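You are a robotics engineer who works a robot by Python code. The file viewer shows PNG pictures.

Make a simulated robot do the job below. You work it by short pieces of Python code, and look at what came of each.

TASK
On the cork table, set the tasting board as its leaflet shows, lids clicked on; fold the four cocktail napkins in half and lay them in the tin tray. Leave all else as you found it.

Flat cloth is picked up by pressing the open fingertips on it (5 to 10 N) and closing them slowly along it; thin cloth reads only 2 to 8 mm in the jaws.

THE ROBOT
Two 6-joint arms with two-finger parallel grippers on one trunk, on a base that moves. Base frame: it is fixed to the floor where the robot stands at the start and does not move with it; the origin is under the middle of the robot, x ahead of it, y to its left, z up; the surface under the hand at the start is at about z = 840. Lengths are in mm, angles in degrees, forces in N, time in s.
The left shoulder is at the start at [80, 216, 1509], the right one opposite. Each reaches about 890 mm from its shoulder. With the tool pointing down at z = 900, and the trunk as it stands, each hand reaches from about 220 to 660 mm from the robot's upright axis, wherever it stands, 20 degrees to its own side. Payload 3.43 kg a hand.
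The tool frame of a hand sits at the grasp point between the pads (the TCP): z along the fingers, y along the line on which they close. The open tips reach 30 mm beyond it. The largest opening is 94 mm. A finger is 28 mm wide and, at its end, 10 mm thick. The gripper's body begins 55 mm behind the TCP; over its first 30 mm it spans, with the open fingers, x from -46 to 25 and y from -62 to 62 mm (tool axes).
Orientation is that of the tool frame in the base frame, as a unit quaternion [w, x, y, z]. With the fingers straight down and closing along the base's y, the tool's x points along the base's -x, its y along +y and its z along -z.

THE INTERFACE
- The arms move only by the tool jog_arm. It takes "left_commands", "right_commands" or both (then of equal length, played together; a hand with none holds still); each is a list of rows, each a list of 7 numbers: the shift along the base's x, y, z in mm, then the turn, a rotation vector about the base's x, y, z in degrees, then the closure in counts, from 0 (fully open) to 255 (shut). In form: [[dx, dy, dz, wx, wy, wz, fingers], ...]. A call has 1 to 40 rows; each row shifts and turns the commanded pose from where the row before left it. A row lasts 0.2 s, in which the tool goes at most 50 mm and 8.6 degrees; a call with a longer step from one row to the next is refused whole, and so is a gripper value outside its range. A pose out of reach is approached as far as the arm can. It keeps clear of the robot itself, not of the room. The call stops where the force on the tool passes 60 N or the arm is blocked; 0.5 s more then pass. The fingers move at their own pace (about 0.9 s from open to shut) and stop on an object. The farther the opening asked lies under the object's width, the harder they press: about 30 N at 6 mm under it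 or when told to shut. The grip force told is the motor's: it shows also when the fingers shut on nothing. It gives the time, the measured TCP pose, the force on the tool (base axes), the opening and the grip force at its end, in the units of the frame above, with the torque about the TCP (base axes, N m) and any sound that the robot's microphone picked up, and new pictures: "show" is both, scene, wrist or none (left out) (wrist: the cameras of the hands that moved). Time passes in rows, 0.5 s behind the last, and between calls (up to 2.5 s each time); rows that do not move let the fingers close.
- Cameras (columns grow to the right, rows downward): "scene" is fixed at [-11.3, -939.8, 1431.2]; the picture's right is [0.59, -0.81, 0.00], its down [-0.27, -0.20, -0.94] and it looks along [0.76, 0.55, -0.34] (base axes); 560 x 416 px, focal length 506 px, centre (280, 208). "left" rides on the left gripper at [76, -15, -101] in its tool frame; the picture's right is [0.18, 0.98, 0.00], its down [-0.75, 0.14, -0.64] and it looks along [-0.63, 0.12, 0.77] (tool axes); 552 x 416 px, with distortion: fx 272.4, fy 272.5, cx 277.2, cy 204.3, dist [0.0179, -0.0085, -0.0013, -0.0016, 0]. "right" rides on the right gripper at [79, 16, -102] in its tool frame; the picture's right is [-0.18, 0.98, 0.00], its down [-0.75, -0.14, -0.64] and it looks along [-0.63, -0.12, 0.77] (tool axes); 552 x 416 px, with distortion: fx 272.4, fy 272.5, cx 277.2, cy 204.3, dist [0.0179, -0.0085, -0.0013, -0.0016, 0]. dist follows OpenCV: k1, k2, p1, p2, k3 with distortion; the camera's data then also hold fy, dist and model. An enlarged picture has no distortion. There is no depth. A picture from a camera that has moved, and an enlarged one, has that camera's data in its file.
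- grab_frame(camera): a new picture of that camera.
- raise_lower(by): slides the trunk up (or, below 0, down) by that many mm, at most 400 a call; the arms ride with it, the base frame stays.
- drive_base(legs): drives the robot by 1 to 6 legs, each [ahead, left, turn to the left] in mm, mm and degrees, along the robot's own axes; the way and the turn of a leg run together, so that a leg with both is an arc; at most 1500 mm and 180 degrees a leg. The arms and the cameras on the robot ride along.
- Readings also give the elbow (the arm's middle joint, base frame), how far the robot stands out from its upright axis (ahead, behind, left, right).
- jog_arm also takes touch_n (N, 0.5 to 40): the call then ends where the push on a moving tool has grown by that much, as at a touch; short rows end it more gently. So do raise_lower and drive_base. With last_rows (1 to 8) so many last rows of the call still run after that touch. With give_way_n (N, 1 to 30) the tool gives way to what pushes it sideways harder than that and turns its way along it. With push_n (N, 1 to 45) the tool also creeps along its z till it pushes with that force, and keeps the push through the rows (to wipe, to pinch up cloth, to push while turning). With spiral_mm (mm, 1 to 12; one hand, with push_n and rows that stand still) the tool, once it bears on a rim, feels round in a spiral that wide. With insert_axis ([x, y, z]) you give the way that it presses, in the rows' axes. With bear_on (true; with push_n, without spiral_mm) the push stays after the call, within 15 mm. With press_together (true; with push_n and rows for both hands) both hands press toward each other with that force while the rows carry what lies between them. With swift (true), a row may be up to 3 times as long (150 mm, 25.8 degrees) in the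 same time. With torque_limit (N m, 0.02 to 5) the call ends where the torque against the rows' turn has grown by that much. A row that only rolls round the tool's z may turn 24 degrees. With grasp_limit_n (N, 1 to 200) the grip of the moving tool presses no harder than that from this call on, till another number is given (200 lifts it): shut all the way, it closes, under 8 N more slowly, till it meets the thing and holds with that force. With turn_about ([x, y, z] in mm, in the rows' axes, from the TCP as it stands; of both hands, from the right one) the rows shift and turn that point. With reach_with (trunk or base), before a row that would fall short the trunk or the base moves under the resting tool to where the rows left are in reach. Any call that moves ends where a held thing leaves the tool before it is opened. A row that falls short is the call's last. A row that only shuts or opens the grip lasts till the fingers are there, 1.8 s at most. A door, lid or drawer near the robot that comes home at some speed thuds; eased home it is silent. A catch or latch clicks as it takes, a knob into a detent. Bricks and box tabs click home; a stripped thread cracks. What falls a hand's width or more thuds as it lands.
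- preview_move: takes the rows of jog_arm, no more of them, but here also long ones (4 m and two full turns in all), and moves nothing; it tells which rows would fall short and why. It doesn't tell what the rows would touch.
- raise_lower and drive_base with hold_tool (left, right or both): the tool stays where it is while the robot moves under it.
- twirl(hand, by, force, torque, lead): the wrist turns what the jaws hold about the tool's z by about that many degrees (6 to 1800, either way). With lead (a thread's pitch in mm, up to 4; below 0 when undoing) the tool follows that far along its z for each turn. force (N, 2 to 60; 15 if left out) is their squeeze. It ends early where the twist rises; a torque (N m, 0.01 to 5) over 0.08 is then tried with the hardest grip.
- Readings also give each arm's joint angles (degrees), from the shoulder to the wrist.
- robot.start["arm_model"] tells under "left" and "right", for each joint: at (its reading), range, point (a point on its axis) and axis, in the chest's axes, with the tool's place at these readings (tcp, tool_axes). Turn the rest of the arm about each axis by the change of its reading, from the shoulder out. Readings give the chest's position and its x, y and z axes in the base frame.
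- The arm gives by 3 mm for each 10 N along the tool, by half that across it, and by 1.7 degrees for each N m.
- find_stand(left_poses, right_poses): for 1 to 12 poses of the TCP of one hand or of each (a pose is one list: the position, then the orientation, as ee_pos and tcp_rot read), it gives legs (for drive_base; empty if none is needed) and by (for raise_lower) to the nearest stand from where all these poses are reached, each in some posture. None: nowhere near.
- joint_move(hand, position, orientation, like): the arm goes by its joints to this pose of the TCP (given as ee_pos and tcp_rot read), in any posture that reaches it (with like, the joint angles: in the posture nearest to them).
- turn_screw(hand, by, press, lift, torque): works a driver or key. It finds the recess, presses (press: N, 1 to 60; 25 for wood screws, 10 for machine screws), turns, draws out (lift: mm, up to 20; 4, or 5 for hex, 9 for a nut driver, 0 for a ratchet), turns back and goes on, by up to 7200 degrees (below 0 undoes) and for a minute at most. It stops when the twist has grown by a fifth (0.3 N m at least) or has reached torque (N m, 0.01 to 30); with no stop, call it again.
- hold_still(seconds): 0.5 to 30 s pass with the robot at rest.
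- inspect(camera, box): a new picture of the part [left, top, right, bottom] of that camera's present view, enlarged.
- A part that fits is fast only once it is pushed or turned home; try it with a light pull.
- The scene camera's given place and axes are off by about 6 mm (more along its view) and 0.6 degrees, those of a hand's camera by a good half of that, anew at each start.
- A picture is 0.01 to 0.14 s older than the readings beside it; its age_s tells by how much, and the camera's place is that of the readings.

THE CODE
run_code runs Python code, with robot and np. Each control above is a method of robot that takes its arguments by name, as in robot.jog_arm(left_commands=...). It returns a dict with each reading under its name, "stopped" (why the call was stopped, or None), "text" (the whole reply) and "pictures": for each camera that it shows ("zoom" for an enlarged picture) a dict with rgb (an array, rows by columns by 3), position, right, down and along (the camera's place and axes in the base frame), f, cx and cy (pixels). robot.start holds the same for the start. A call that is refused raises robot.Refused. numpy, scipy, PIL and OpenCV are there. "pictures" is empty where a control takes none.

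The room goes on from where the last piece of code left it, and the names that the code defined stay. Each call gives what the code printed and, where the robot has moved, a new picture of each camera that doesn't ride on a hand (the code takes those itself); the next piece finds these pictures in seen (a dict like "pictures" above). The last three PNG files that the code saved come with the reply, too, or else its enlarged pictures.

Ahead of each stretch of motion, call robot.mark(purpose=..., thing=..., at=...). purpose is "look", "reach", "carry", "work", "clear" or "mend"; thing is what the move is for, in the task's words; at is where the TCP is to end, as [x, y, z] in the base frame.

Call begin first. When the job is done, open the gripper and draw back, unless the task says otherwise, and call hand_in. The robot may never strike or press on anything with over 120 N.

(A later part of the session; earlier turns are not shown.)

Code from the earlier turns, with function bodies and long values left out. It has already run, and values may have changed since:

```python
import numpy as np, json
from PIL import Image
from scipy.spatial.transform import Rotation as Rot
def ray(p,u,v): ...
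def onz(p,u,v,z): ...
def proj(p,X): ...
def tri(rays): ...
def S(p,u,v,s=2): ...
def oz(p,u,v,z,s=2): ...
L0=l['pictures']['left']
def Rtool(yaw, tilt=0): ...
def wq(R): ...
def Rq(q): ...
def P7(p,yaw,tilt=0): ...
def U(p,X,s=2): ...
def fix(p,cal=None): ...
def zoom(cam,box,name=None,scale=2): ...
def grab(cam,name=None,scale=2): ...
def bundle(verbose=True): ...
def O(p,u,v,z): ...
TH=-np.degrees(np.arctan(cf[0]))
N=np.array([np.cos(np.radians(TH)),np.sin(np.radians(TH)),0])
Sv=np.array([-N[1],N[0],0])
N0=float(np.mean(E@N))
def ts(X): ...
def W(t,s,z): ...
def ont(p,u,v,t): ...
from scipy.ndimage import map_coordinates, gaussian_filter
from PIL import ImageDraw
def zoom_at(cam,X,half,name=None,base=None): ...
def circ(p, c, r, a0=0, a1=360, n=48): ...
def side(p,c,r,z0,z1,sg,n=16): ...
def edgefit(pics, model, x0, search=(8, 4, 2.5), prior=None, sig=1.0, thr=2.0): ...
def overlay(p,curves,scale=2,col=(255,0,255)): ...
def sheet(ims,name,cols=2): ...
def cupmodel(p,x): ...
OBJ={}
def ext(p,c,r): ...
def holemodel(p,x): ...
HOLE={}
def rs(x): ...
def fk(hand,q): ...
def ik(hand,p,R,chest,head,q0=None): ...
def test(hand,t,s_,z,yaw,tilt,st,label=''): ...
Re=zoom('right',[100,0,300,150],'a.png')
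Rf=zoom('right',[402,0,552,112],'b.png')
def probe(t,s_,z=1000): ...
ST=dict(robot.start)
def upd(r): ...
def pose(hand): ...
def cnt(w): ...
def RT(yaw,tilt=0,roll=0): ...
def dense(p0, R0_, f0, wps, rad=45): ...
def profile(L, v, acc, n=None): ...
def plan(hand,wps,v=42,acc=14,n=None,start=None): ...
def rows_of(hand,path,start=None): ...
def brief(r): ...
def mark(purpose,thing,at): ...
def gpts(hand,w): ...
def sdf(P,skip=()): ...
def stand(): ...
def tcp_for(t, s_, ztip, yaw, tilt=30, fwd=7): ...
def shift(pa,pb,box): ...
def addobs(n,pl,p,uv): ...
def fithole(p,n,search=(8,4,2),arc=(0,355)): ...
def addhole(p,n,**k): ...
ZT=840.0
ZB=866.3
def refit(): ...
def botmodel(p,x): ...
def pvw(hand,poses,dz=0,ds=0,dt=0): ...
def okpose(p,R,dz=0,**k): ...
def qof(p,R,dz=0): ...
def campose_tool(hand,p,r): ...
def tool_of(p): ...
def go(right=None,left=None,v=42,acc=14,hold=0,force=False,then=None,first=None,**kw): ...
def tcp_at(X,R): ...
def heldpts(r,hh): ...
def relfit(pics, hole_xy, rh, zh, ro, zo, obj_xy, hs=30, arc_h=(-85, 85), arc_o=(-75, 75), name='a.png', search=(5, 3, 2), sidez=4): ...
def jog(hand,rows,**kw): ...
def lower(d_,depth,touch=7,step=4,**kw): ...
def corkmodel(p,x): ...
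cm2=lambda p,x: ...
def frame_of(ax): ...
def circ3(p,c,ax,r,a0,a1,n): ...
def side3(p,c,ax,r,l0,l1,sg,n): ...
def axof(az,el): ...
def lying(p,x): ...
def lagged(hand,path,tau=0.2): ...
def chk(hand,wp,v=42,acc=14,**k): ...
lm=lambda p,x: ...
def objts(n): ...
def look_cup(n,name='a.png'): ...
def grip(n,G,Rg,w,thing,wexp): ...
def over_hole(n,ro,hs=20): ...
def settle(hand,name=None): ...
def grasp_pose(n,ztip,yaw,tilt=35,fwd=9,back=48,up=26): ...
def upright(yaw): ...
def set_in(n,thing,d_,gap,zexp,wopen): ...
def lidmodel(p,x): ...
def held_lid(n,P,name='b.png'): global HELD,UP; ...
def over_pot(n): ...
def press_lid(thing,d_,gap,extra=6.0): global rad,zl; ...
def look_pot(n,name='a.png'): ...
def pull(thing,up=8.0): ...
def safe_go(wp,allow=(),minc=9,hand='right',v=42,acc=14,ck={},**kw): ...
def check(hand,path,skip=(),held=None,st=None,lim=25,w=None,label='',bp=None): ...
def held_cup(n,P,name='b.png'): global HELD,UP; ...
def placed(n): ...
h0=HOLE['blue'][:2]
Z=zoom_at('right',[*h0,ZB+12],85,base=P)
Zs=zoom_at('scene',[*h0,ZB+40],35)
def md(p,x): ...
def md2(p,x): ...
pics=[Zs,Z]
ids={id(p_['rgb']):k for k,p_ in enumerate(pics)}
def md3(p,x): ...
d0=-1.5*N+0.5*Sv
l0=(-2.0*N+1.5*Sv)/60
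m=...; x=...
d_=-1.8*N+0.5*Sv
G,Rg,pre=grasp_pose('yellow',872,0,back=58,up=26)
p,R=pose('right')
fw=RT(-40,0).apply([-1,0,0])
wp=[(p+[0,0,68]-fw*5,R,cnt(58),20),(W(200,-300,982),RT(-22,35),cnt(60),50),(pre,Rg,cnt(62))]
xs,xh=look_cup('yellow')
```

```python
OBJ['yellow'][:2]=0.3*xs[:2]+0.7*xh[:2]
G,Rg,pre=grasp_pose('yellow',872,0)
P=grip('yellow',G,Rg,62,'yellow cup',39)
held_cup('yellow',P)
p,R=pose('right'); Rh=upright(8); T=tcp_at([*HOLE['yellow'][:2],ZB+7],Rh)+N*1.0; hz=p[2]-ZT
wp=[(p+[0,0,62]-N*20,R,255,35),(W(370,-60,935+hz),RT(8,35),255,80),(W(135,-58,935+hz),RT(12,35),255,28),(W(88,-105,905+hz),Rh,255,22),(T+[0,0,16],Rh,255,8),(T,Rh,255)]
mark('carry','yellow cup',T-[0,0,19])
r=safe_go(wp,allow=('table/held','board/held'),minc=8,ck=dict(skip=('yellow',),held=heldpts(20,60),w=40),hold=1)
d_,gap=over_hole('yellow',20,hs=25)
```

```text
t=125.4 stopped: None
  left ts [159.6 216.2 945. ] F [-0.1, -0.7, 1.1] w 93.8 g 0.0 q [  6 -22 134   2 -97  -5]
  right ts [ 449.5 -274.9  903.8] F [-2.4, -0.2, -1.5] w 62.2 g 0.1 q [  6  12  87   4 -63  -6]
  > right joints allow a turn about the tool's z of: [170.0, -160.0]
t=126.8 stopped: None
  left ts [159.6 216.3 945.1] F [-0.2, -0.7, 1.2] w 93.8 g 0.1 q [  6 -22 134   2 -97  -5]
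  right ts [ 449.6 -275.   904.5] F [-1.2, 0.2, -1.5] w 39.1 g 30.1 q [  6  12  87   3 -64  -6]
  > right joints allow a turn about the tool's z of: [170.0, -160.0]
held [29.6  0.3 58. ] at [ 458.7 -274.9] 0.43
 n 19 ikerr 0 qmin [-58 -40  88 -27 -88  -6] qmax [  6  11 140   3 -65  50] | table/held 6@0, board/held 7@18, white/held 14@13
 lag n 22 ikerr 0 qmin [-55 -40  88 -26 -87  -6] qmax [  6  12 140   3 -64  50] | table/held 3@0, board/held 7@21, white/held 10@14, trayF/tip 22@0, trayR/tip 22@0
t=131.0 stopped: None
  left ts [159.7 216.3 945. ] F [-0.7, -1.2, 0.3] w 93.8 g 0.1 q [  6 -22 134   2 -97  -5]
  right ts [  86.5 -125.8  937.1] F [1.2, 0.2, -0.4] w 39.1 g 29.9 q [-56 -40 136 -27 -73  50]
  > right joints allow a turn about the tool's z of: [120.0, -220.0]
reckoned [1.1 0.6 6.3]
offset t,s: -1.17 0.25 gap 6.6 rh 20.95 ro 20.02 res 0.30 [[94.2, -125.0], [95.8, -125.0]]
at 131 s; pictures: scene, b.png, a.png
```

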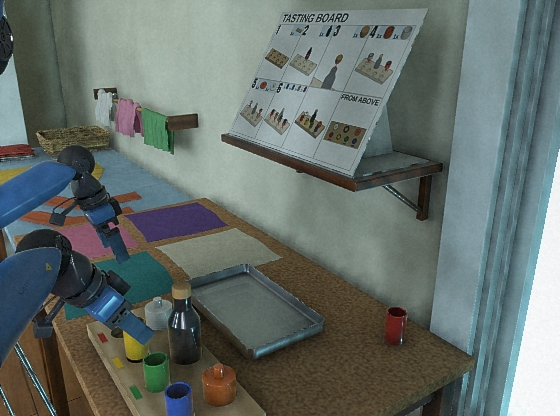

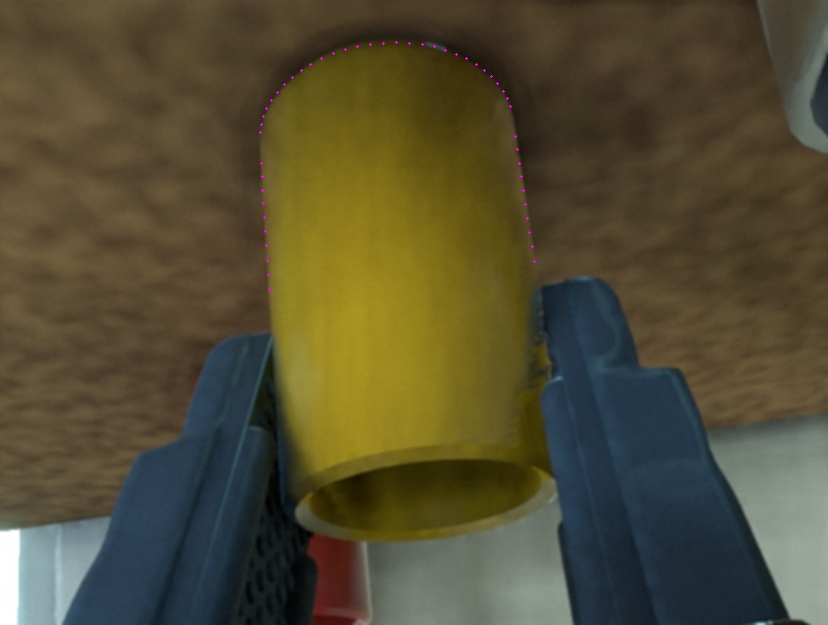

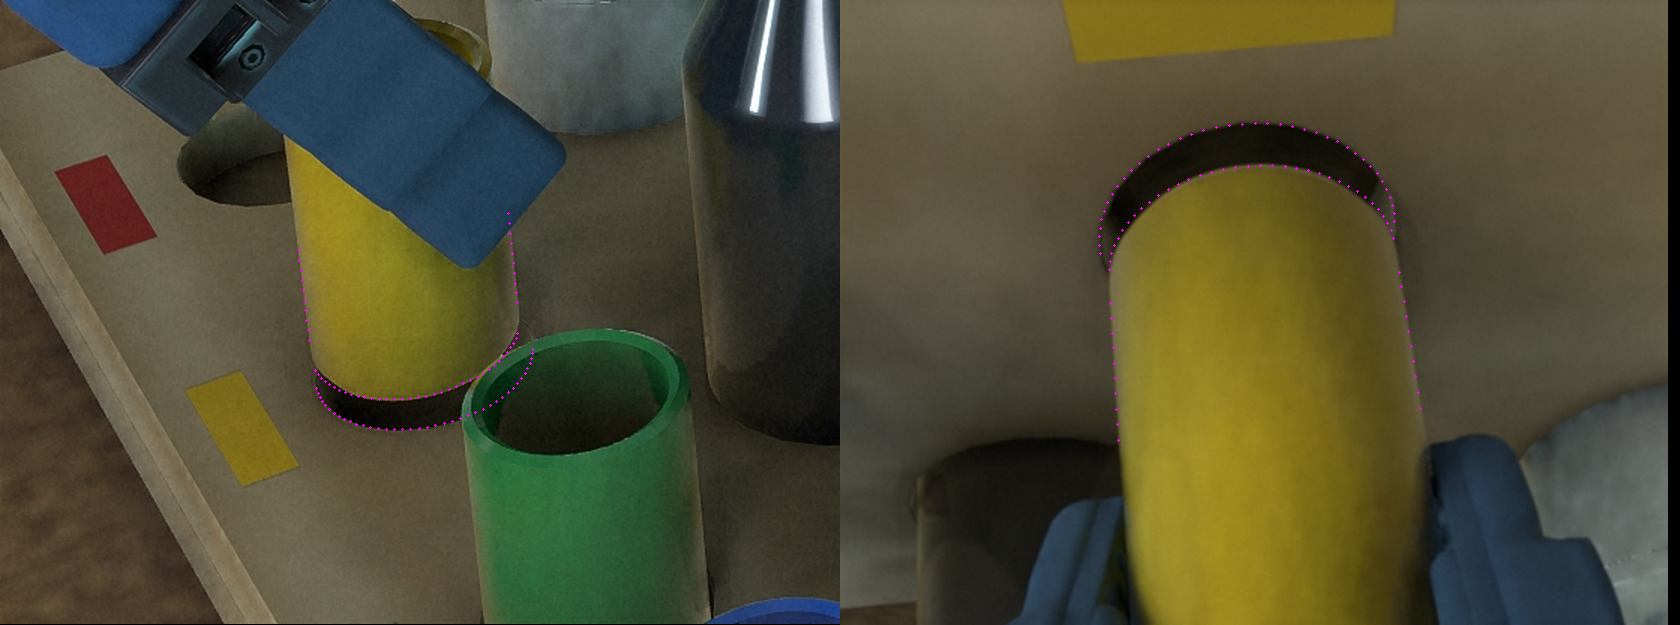

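```python
set_in('yellow','yellow cup',d_,gap,904.3+13.8,58)
placed('yellow')
G,Rg,pre=grasp_pose('red',872,-5,back=58,up=24)
p,R=pose('right')
wp=[(p+[0,0,58]-N*2,R,cnt(58),22),(W(125,-62,985),RT(12,35),cnt(58),35),(W(345,-65,1000),RT(8,35),cnt(62),80),(W(410,-300,985),Rg,cnt(62),50),(pre,Rg,cnt(62))]
mark('reach','red cup',G)
r=safe_go(wp,allow=('yellow/tip','yellow/finger'),minc=8,hold=1)
xs,xh=look_cup('red')
check('right',[(G,Rg,cnt(62))],lim=35,label='grasp')
```

```text
t=133.0 stopped: stopped in row 6 (right hand): the force on the tool changed by as much as was asked; the commanded pose now lies on the row's line, as far along as the tool got
  left ts [159.4 216.2 945.1] F [-0.4, -0.9, 0.4] w 93.8 g 0.2 q [  6 -22 134   2 -97  -5]
  right ts [  87.7 -126.1  918.5] F [-1.0, -1.5, 0.4] w 39.1 g 29.8 q [-55 -40 133 -27 -70  51]
  > right joints allow a turn about the tool's z of: [120.0, -220.0]
  > stopped in row 6 (right hand): the force on the tool changed by as much as was asked; the commanded pose now lies on the row's line, as far along as the tool got
z 918.5 expected 918.0999999999999
t=133.7 stopped: None
  left ts [159.5 216.3 945.1] F [-0.5, -0.9, 0.3] w 93.8 g 0.0 q [  6 -22 134   2 -97  -5]
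  right ts [  87.8 -126.2  918.3] F [-0.7, -1.4, 0.0] w 58.1 g 0.0 q [-55 -40 133 -27 -70  51]
  > right joints allow a turn about the tool's z of: [120.0, -220.0]
 n 20 ikerr 0 qmin [-55 -40  85 -27 -85  -3] qmax [  9  16 142   2 -66  51] | yellow/tip 9@0, yellow/finger 9@0, bottle/tip 19@0
 lag n 23 ikerr 0 qmin [-55 -40  85 -27 -85  -3] qmax [  9  16 140   2 -66  51] | yellow/tip 9@0, yellow/finger 9@0, bottle/tip 18@0
t=138.1 stopped: None
  left ts [159.6 216.2 945. ] F [-1.1, -0.3, 0.3] w 93.8 g 0.1 q [  6 -22 134   2 -97  -5]
  right ts [ 473.1 -311.8  928.7] F [-3.8, -0.1, 0.4] w 62.2 g 0.1 q [  9  16  85   2 -66  -3]
  > right joints allow a turn about the tool's z of: [170.0, -170.0]
red was [ 540.1 -317.4] scene [ 540.4 -317.3] 0.38 hand [ 538.7 -319.6] [19.5 61.2] 0.35
grasp n 1 ikerr 0 qmin [  8  27  65   2 -56  -3] qmax [  8  27  65   2 -56  -3] | red/finger 11@0, red/tip 11@0, table/tip 32@0
at 138 s; pictures: scene, a.png
```

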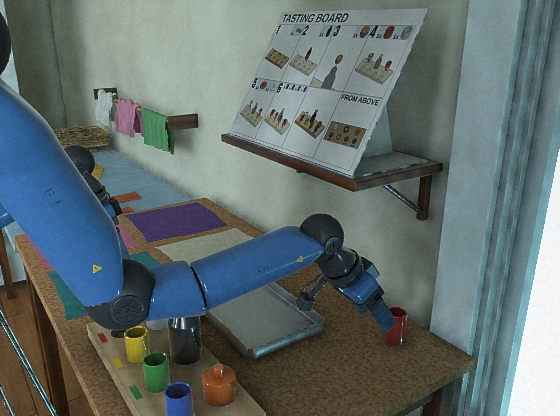

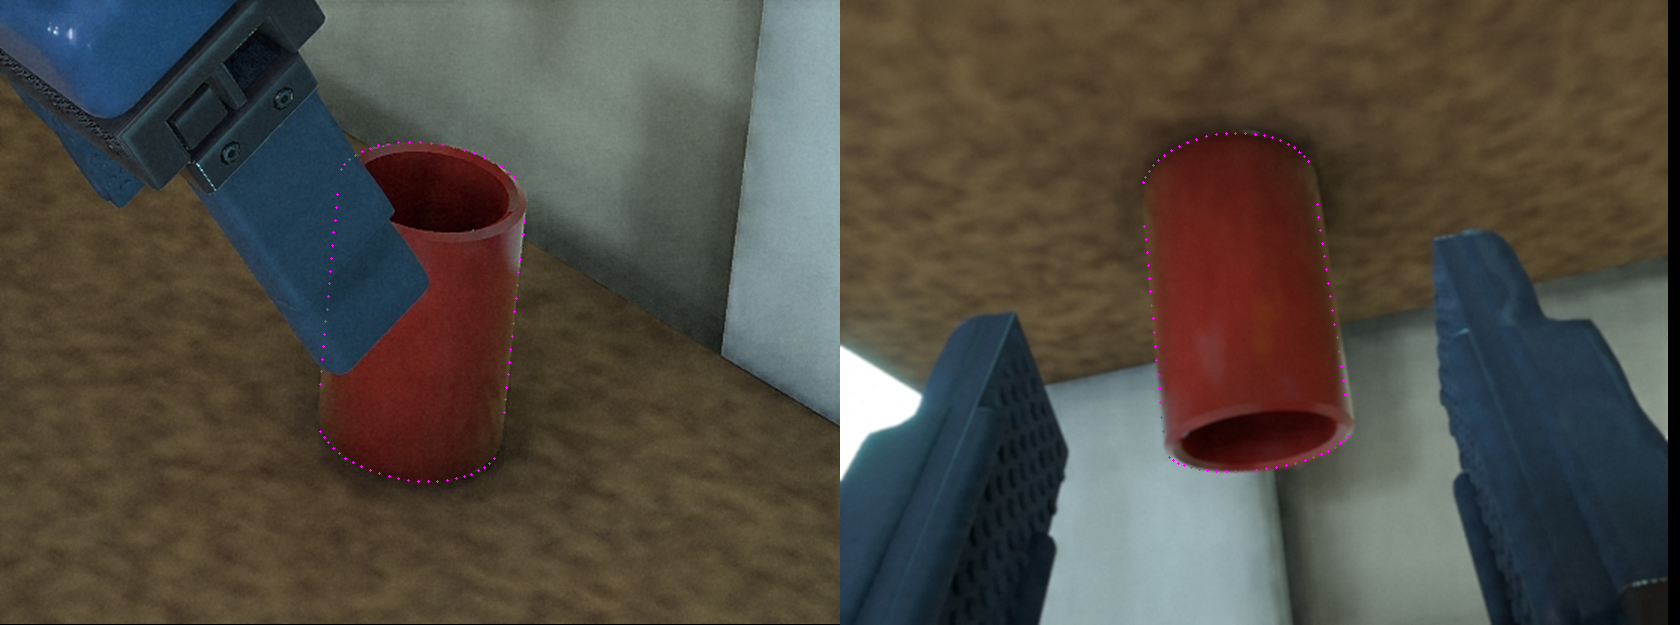

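```python
OBJ['red'][:2]=0.3*xs[:2]+0.7*xh[:2]
G,Rg,pre=grasp_pose('red',872,-5)
P=grip('red',G,Rg,62,'red cup',39)
held_cup('red',P)
p,R=pose('right'); Rh=upright(22); T=tcp_at([*HOLE['red'][:2],ZB+7],Rh)+N*1.5; hz=p[2]-ZT
wp=[(p+[0,0,26]-N*30,R,255,20),(W(425,-285,975),RT(-2,35),255,50),(W(365,-55,935+hz),RT(8,35),255,80),(W(92,-38,935+hz),Rh,255,22),(T+[0,0,16],Rh,255,8),(T,Rh,255)]
mark('carry','red cup',T-[0,0,19])
r=safe_go(wp,allow=('table/held','board/held'),minc=8,ck=dict(skip=('red',),held=heldpts(20,60),w=40),hold=1)
d_,gap=over_hole('red',20,hs=25)
```

```text
t=139.9 stopped: None
  left ts [159.5 216.2 945.1] F [-0.7, 0.1, 0.6] w 93.8 g 0.0 q [  6 -22 134   2 -97  -5]
  right ts [ 530.  -317.4  904.2] F [-3.0, 0.9, -0.7] w 62.2 g 0.0 q [  8  26  65   2 -56  -4]
  > right joints allow a turn about the tool's z of: [170.0, -170.0]
t=140.8 stopped: None
  left ts [159.8 216.2 945. ] F [-1.0, 0.1, 0.5] w 93.8 g 0.0 q [  6 -22 134   2 -97  -5]
  right ts [ 530.7 -317.5  904.7] F [-3.0, 0.4, -1.3] w 38.8 g 29.7 q [  8  26  65   2 -56  -4]
  > right joints allow a turn about the tool's z of: [170.0, -170.0]
held [30.1  0.  58. ] at [ 539.6 -317.8] 0.47
 n 20 ikerr 0 qmin [-64 -30  67 -23 -86  -4] qmax [  9  25 140   3 -58  43] | table/held 4@0, board/held 7@19, white/held 14@15
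 lag n 23 ikerr 0 qmin [-64 -30  66 -23 -86  -4] qmax [  9  26 139   3 -57  43] | table/held 2@0, board/held 7@22, white/held 12@16
Traceback (most recent call last):
  File "code76", line 8, in <module>
    r=safe_go(wp,allow=('table/held','board/held'),minc=8,ck=dict(skip=('red',),held=heldpts(20,60),w=40),hold=1)
  File "code59", line 9, in safe_go
    return go(**{hand:wp},v=v,acc=acc,**kw)
  File "code26", line 15, in go
    if not pv['text'].startswith('every') and not force: raise RuntimeError('PREVIEW '+pv['text'])
                                                         ^^^^^^^^^^^^^^^^^^^^^^^^^^^^^^^^^^^^^^^^^
RuntimeError: PREVIEW right hand would fall short: row 18, 19 (row 18: the arm would meet the robot's body; short by 16.0 mm and 0.0 degrees; no clear posture reaches the last pose from here; it does with the base 0.0 mm ahead and 100.0 to the left; it does with the tool turned by [-1.0, 15.0, 0.0] degrees about the base axes; with reach_with the robot looks for a place from which the rows are in reach)
at 141 s; pictures: scene, b.png
```

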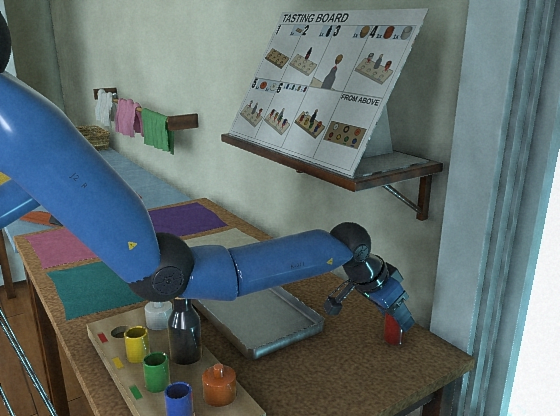

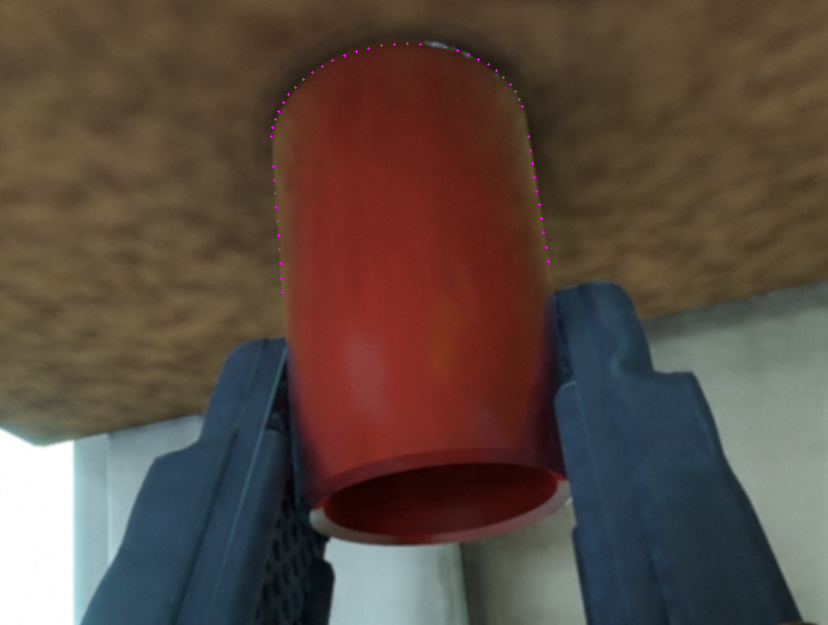

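```python
for yaw in(30,34,38):
    Rh=upright(yaw); T=tcp_at([*HOLE['red'][:2],ZB+7],Rh)+N*1.5
    wp=[(p+[0,0,26]-N*30,R,255,20),(W(425,-285,975),RT(-2,35),255,50),(W(365,-50,935+hz),RT(8,35),255,80),(W(92,-38,935+hz),Rh,255,22),(T+[0,0,16],Rh,255,8),(T,Rh,255)]
    print(yaw,robot.preview_move(right_commands=rows_of('right',plan('right',wp)+[(T-[0,0,22],Rh,255)]))['text'][:150])
    check('right',[(T-[0,0,19],Rh,cnt(54))],skip=('red',),lim=25)
```

```text
30 every row is in reach
 n 1 ikerr 0 qmin [-59 -32 129 -18 -67  32] qmax [-59 -32 129 -18 -67  32] | white/tip 11@0, yellow/finger 19@0, board/tip 20@0
34 every row is in reach
 n 1 ikerr 0 qmin [-56 -33 130 -14 -64  25] qmax [-56 -33 130 -14 -64  25] | white/tip 9@0, yellow/finger 19@0, board/tip 20@0, white/finger 24@0
38 every row is in reach
 n 1 ikerr 0 qmin [-53 -33 130  -9 -63  17] qmax [-53 -33 130  -9 -63  17] | white/tip 7@0, board/tip 20@0, yellow/finger 20@0, white/finger 22@0
at 141 s; pictures: scene
```

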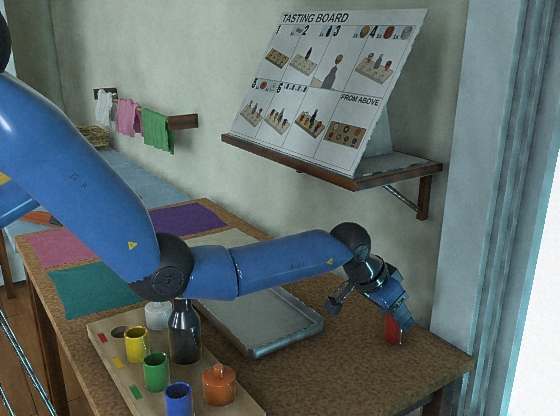

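```python
Rh=upright(32); T=tcp_at([*HOLE['red'][:2],ZB+7],Rh)+N*1.5
wp=[(p+[0,0,26]-N*30,R,255,20),(W(425,-285,975),RT(-2,35),255,50),(W(365,-50,935+hz),RT(8,35),255,80),(W(90,-40,935+hz),Rh,255,22),(T+[0,0,16],Rh,255,8),(T,Rh,255)]
mark('carry','red cup',T-[0,0,19])
r=safe_go(wp,allow=('table/held','board/held'),minc=8,ck=dict(skip=('red',),held=heldpts(20,60),w=40),hold=1)
d_,gap=over_hole('red',20,hs=25)
```

```text
n 20 ikerr 0 qmin [-57 -32  68 -15 -85  -4] qmax [  9  25 142   3 -58  27] | table/held 4@0, board/held 7@19, white/held 14@15, white/tip 21@19
 lag n 23 ikerr 0 qmin [-57 -32  66 -15 -85  -4] qmax [  9  26 140   3 -57  27] | table/held 2@0, board/held 7@22, white/held 13@16, white/tip 22@22
t=145.1 stopped: None
  left ts [159.4 216.2 945.2] F [-0.7, -0.3, 0.1] w 93.8 g 0.0 q [  6 -22 134   2 -97  -5]
  right ts [ 88.1 -40.3 938.3] F [-2.9, -0.6, -2.6] w 38.8 g 30.1 q [-58 -32 133 -16 -70  28]
  > right joints allow a turn about the tool's z of: [140.0, -200.0]
reckoned [ 1.5 -0.3  7.3]
offset t,s: -0.37 -2.09 gap 7.8 rh 20.62 ro 19.99 res 0.33 [[93.7, -35.2], [94.7, -34.9]]
at 145 s; pictures: scene, a.png
```

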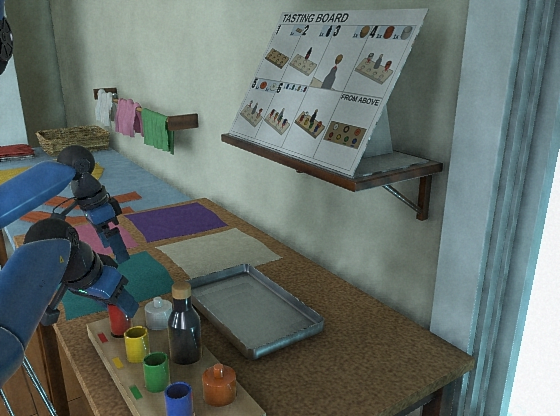

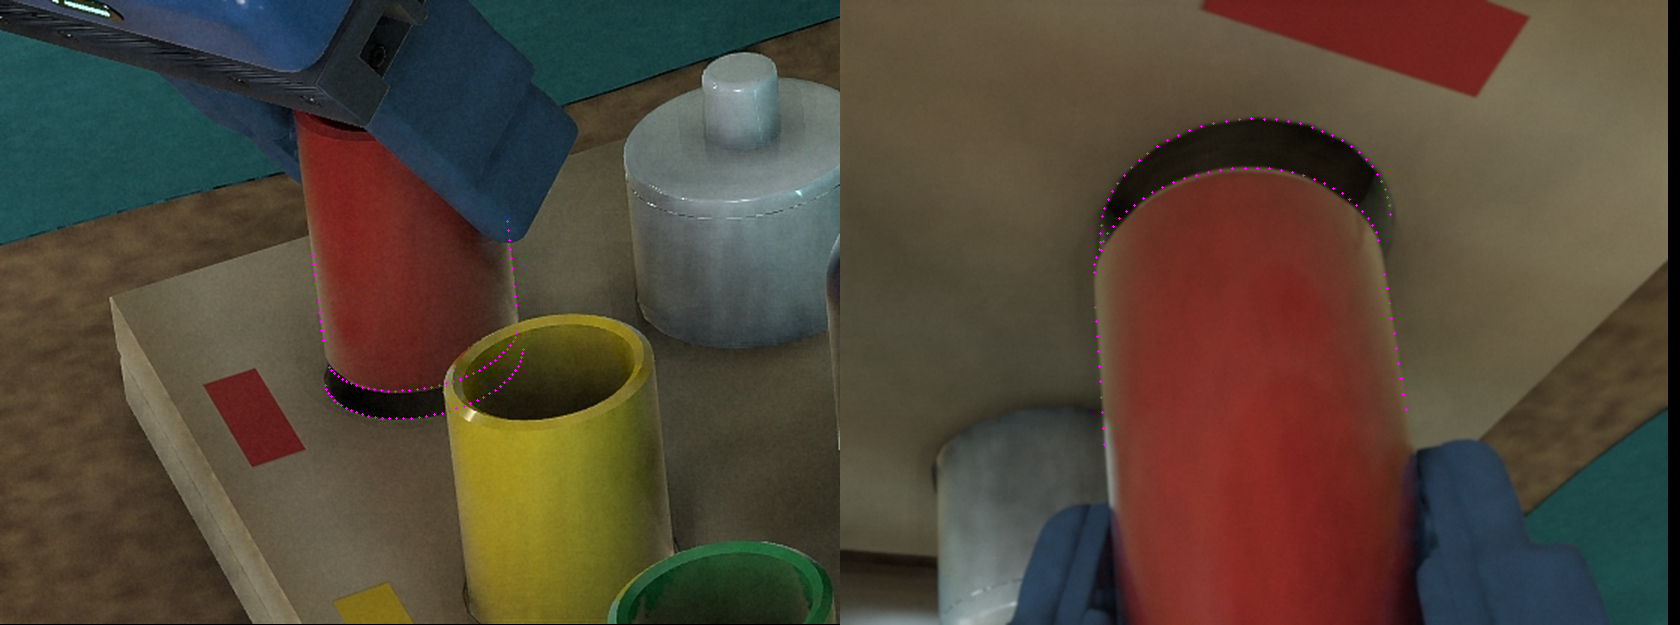

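```python
set_in('red','red cup',d_,gap,904.5+13.8,55)
placed('red')
Sn=zoom('scene',[100,190,295,290],'a.png'); St=zoom('scene',[170,250,340,375],'b.png'); Ln=grab('left','c.png')
```

```text
t=146.7 stopped: None
  left ts [159.3 216.  945.2] F [-0.7, -0.3, 0.2] w 93.8 g 0.0 q [  6 -22 134   2 -97  -5]
  right ts [ 88.8 -38.2 918.2] F [1.1, -0.9, 4.6] w 38.8 g 30.2 q [-58 -32 129 -17 -66  29]
  > right joints allow a turn about the tool's z of: [140.0, -200.0]
z 918.2 expected 918.3
t=147.9 stopped: None
  left ts [159.6 216.3 945.1] F [-0.8, -0.3, -0.2] w 93.8 g 0.2 q [  6 -22 134   2 -97  -5]
  right ts [ 88.9 -38.2 918. ] F [0.1, -0.7, -0.8] w 54.7 g 0.0 q [-58 -32 129 -17 -66  29]
  > right joints allow a turn about the tool's z of: [140.0, -200.0]
at 148 s; pictures: scene, a.png, b.png, c.png
```

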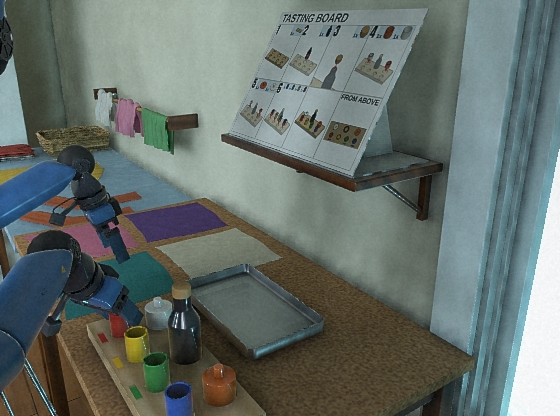

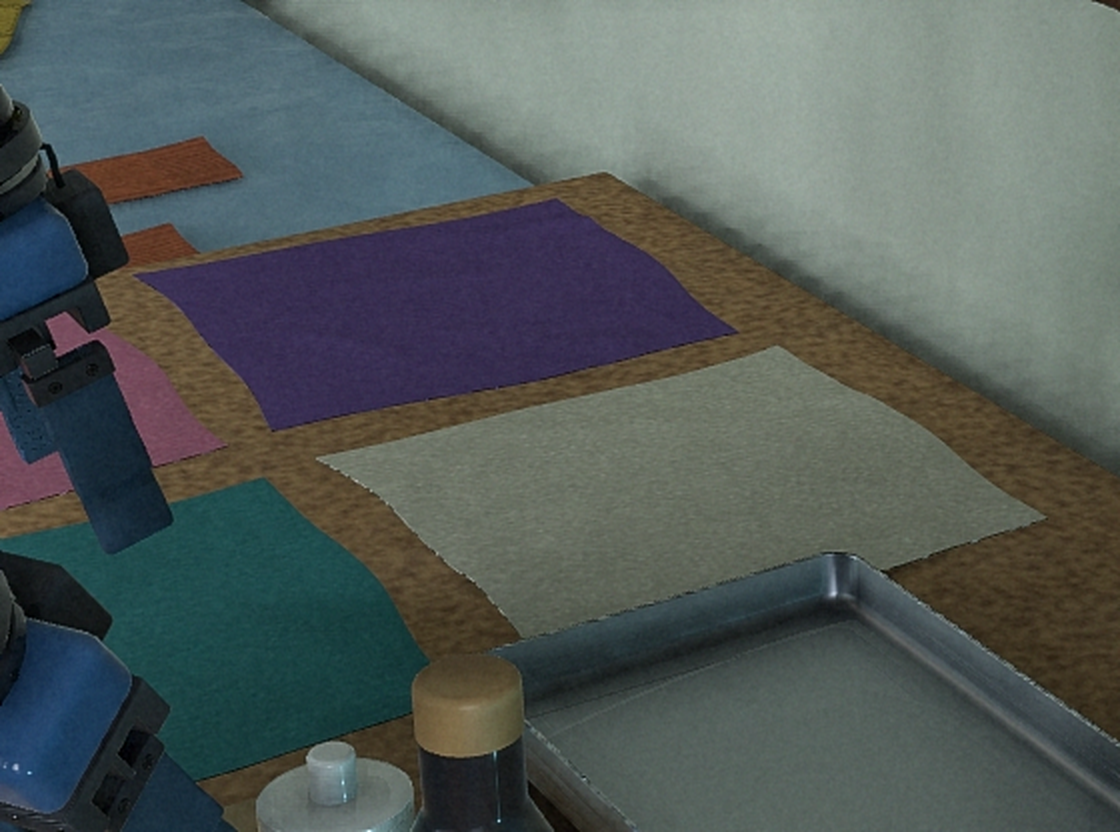

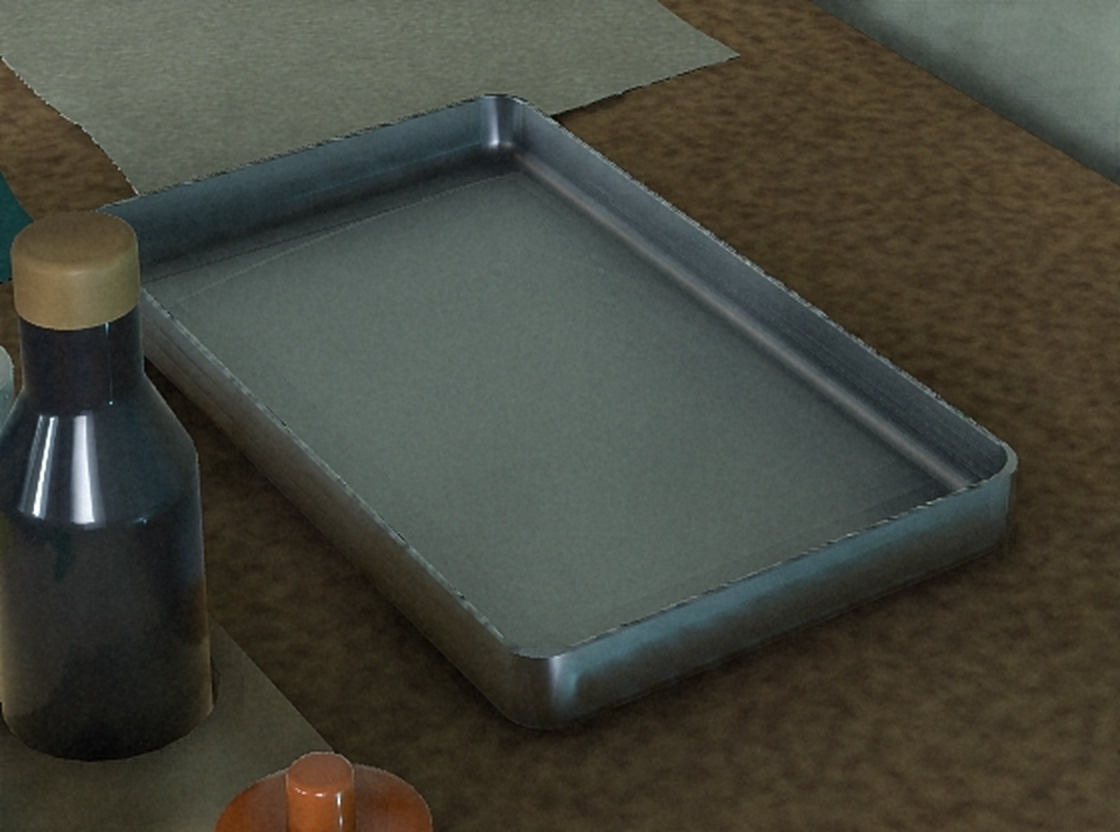

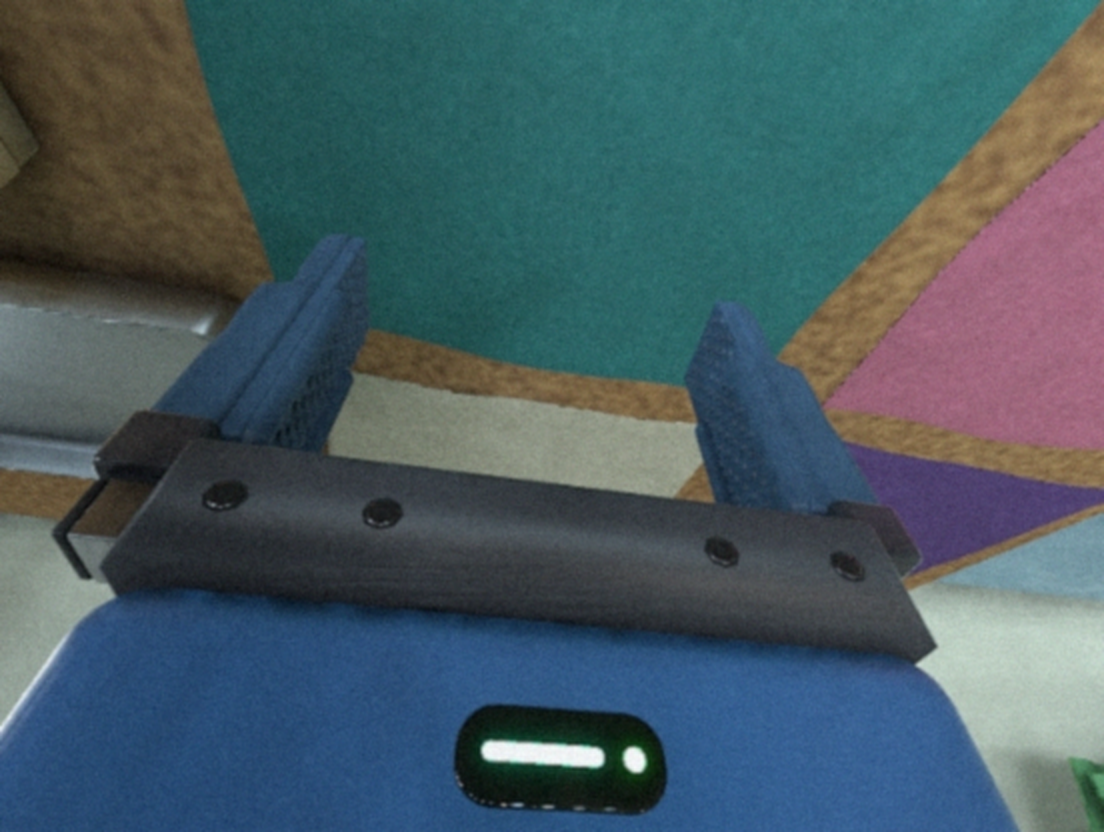

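```python
def ortho(pics,t0,t1,s0,s1,z=840.8,res=1.0,grid=50):
    T_,S_=np.meshgrid(np.arange(t1,t0,-res),np.arange(s1,s0,-res),indexing='ij'); X=np.outer(T_.ravel()+N0,N)+np.outer(S_.ravel(),Sv); X[:,2]=z
    out=np.zeros((X.shape[0],3),'uint8'); done=np.zeros(X.shape[0],bool)
    for p in pics:
        pf=fix(p); uv=proj(pf,X); H,Wd=p['rgb'].shape[:2]; dd=(X-pf['position'])@pf['along']; ang=dd/np.linalg.norm(X-pf['position'],axis=1)
        ok=(uv[:,0]>0)&(uv[:,1]>0)&(uv[:,0]<Wd-1)&(uv[:,1]<H-1)&(ang>.55)&~done
        for k in range(3): out[ok,k]=map_coordinates(p['rgb'][...,k].astype(float),[uv[ok,1],uv[ok,0]],order=1)
        done|=ok
    im=Image.fromarray(out.reshape(*T_.shape,3)); dr=ImageDraw.Draw(im)
    if grid:
        for t in range(int(np.ceil(t0/grid)*grid),int(t1),grid):
            dr.text((2,(t1-t)/res-5),str(t),fill=(255,255,0))
            for s_ in range(int(np.ceil(s0/grid)*grid),int(s1),grid): x_,y_=(s1-s_)/res,(t1-t)/res; dr.line([x_-3,y_,x_+3,y_],fill=(255,255,0)); dr.line([x_,y_-3,x_,y_+3],fill=(255,255,0))
        for s_ in range(int(np.ceil(s0/grid)*grid),int(s1),grid): dr.text(((s1-s_)/res-8,2),str(s_),fill=(255,255,0))
    return im
ortho([Sn,St],-20,640,-260,680,res=0.8).save('a.png')
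ortho([L0],-20,640,-260,680,res=0.8).save('b.png')
ortho([St],230,480,-260,120,z=869,res=0.4).save('c.png')
```

```text
at 148 s; pictures: a.png, b.png, c.png
```

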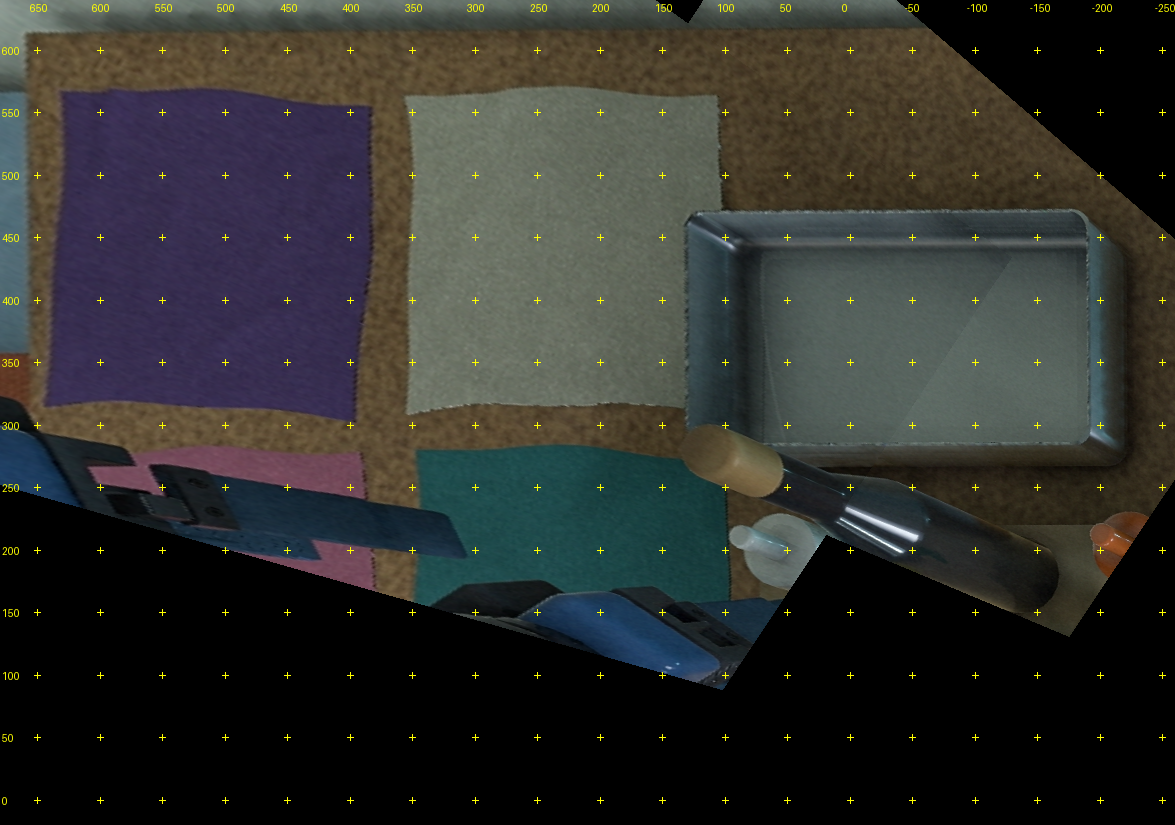

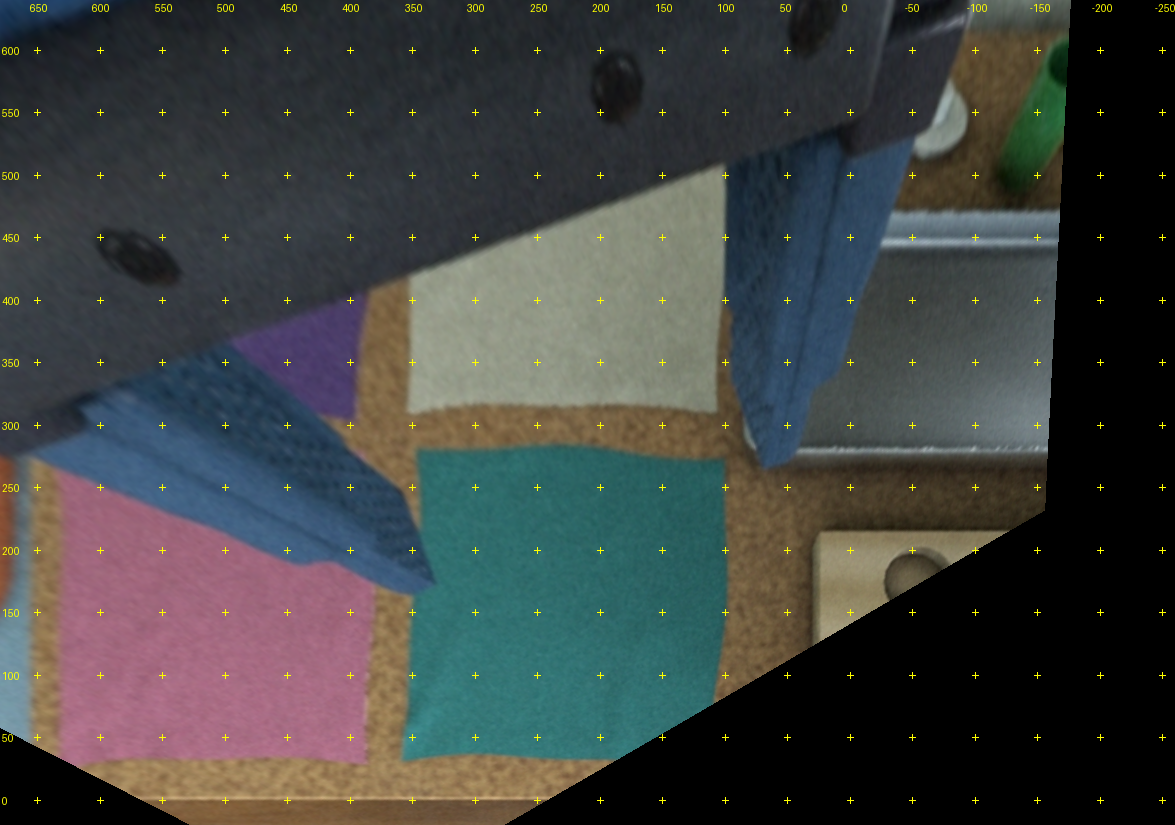

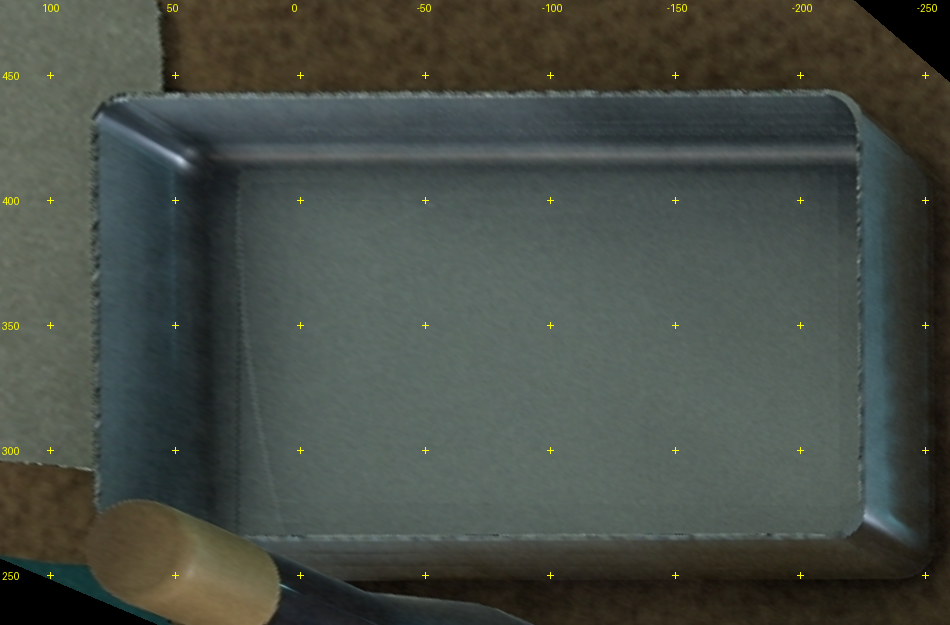

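```python
print('left leg',ts(O(Rf,780,462,0)),ts(O(Rf,730,541,0)),'next leg',ts(O(Rf,952,500,0)),'right leg',ts(O(Re,745,55,0)),ts(O(Re,747,125,0)),ts(O(Re,690,38,0)))
def RN(hand,lean=0,rot=0):
    return Rot.from_rotvec(-Sv*np.radians(lean))*RT((90 if hand=='right' else -90)+rot,0)
def TIP(t,s_,z,R): return W(t,s_,z)-R.apply([0,0,30])
def p7(t,s_,z,hand,lean=0): R=RN(hand,lean); return [*map(float,TIP(t,s_,z,R)),*wq(R)]
def showstand(r):
    if r.get('legs') is None: print('  none'); return
    p,hd=stand(); p=p.copy()
    for lg in r['legs']:
        p=p+Rot.from_euler('z',hd,degrees=True).apply([lg[0],lg[1],0]); hd+=lg[2]
    print('  ',r['legs'],r['by'],'->ts',ts(p)[:2],'rel head',round(hd-TH))
for nm,L_,R_ in (('purple',[p7(442,602,840,'left')],[p7(432,422,840,'right')]),('purple+30',[p7(472,602,840,'left')],[p7(462,422,840,'right')]),('purple+70',[p7(512,602,840,'left')],[p7(502,422,840,'right')]),('purple left',[p7(442,700,840,'left')],[p7(432,520,840,'right')]),
   ('all',[p7(442,602,840,'left'),p7(312,19,848,'left',20),p7(157,317,840,'left')],[p7(432,422,840,'right'),p7(312,-161,848,'right',20),p7(157,137,840,'right')])):
    print(nm); showstand(robot.find_stand(left_poses=L_,right_poses=R_))
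```

```text
left leg [ 22.3 612.9   0. ] [ 59.5 613.1   0. ] next leg [ 24.  711.3   0. ] right leg [  26.6 -382.6    0. ] [  61.2 -379.1    0. ] [  23.7 -415.     0. ]
purple
   [[0.0, 300.0, 0.0], [0.0, 0.0, 15.0]] -200.0 ->ts [-180.8  277.3] rel head 16
purple+30
  none
purple+70
  none
purple left
  none
all
  none
at 148 s; pictures: scene
```

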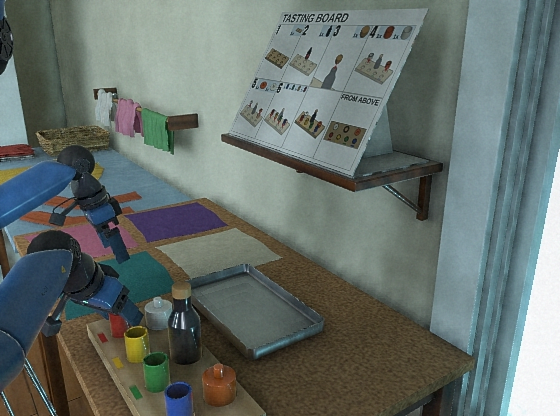

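```python
HS=90
def two(way,f_=255,h=None):
    # way: (t,s,z of the fingertips' middle, lean[, rot[, corner]])
    out={'left':[],'right':[]}; h=h or HS
    for w_ in way:
        t,s_,z,ln=w_[:4]; rot=w_[4] if len(w_)>4 else 0; cr=w_[5] if len(w_)>5 else 45; ff=w_[6] if len(w_)>6 else f_
        for hd,sg in(('left',1),('right',-1)):
            R=RN(hd,ln,rot); out[hd].append((TIP(t-sg*h*np.sin(np.radians(rot)),s_+sg*h*np.cos(np.radians(rot)),z,R),R,ff,cr))
    return out
NAP=dict(teal=(154,226,-2),cream=(438,228,0),pink=(155,510,0),purple=(436.5,512,-3.2))
ST_=-71
def carry_way(n):
    t,s_,rot=NAP[n]
    if n in('teal','pink'): w_=[(t+8,s_-(15 if n=='pink' else 0),935,12,rot,40),(300,s_-(130 if n=='pink' else 40),1000,28,0,70),(415,ST_+40,1000,30,0,50)]
    else: w_=[(t-4,s_,900,22,rot,30),(t-8,s_-25,1000,32,0,50),(425,ST_+40,1000,30,0,30)]
    return w_+[(428,ST_,985,30,0,10)]
lay=[(425,ST_,958,28,0,10),(385,ST_,935,26,0,20),(312,ST_,850,20,0,10)]
def sim(n,t0,s0,z0,hd0=0,part=None):
    st=(W(t0,s0,z0),TH+hd0); t,s_,rot=NAP[n]; a0=two([(t,s_,841,0,rot)]); ws=two(part or (carry_way(n)+lay)); args={}
    ch,hc=stand(); Rm=Rot.from_euler('z',hc-st[1],degrees=True)
    for hd in('left','right'):
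        path=[a0[hd][0][:3]]+plan(hd,ws[hd],n=24,start=a0[hd][0][:2])
        sv=ST[hd+'_joint angles']; ST[hd+'_joint angles']=[-20,10,0,90,0,-90,-60]; check(hd,path,st=st,w=4,lim=25,label=f'{n} {hd}'); ST[hd+'_joint angles']=sv
        pre_=[(W(260,-22+(150 if hd=='left' else -150),990),RT(0,20),0)]
        args[hd+'_commands']=rows_of(hd,pre_+[(Rm.apply(p_-st[0])+ch,Rm*R_,0) for p_,R_,_ in path])
    print('   ',robot.preview_move(**args)['text'][:420])
for n in('teal','cream','pink'): sim(n,-178,200,1450)
sim('purple',-180,277,1370,10,part=carry_way('purple')[:2])
```

```text
teal left n 25 ikerr 0 qmin [-50 -17  54 -21 -98 -71] qmax [-21  37 126   0 -70 -36] | table/tip 1@0, shelf/body 16@17, trayN/finger 16@24, table/finger 21@0, trayN/tip 25@24
teal right n 25 ikerr 0 qmin [ -35  -14   93  -10  -99 -115] qmax [ 24  14 125  10 -75 -55] | table/tip 1@0, shelf/body 15@17, trayN/finger 16@24, bottle/body 19@24, table/finger 21@0, bottle/forearm 21@24, trayN/tip 25@24
    every row is in reach
cream left n 25 ikerr 0 qmin [-50  13  42 -21 -84 -80] qmax [-10  38  99   0 -70 -36] | table/tip 1@0, shelf/body 10@15, trayN/finger 16@24, table/finger 21@0, trayN/tip 25@24
cream right n 25 ikerr 0 qmin [ -19    1   34   -9  -85 -115] qmax [ 24  40 105  10 -74 -71] | table/tip 1@0, shelf/body 10@15, trayN/finger 16@24, bottle/body 19@24, shelf/wrist 21@4, shelf/forearm 21@4, table/finger 21@0, bottle/forearm 21@24, trayN/tip 25@24
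    every row is in reach
pink left n 25 ikerr 0 qmin [ -50  -12   54  -20 -100 -126] qmax [ 38  38 126   8 -70 -36] | table/tip 1@0, shelf/body 16@18, trayN/finger 16@24, table/finger 21@0, trayN/tip 25@24
pink right n 25 ikerr 0 qmin [ -62    1   59  -20  -99 -115] qmax [ 24  26 114   9 -75 -29] | table/tip 1@0, shelf/body 16@18, trayN/finger 16@24, bottle/body 19@24, table/finger 21@0, bottle/forearm 21@24, trayN/tip 25@24
    right hand would fall short: row 2, 3, 4, 5, 6, 7 (row 2: the arm would meet the robot's body; short by 41.0 mm and 9.0 degrees; another posture of the arm reaches the last pose; with reach_with the robot looks for a place from which the rows are in reach)
purple left n 25 ikerr 0 qmin [  -1   22   44    0  -93 -104] qmax [  1  43 103   5 -87 -98] | table/tip 1@0, table/finger 21@0
purple right n 25 ikerr 0 qmin [-31  27  35 -20 -96 -56] qmax [-25  48  95   0 -83 -48] | table/tip 1@0, table/finger 21@0
    every row is in reach
at 148 s; pictures: scene
```

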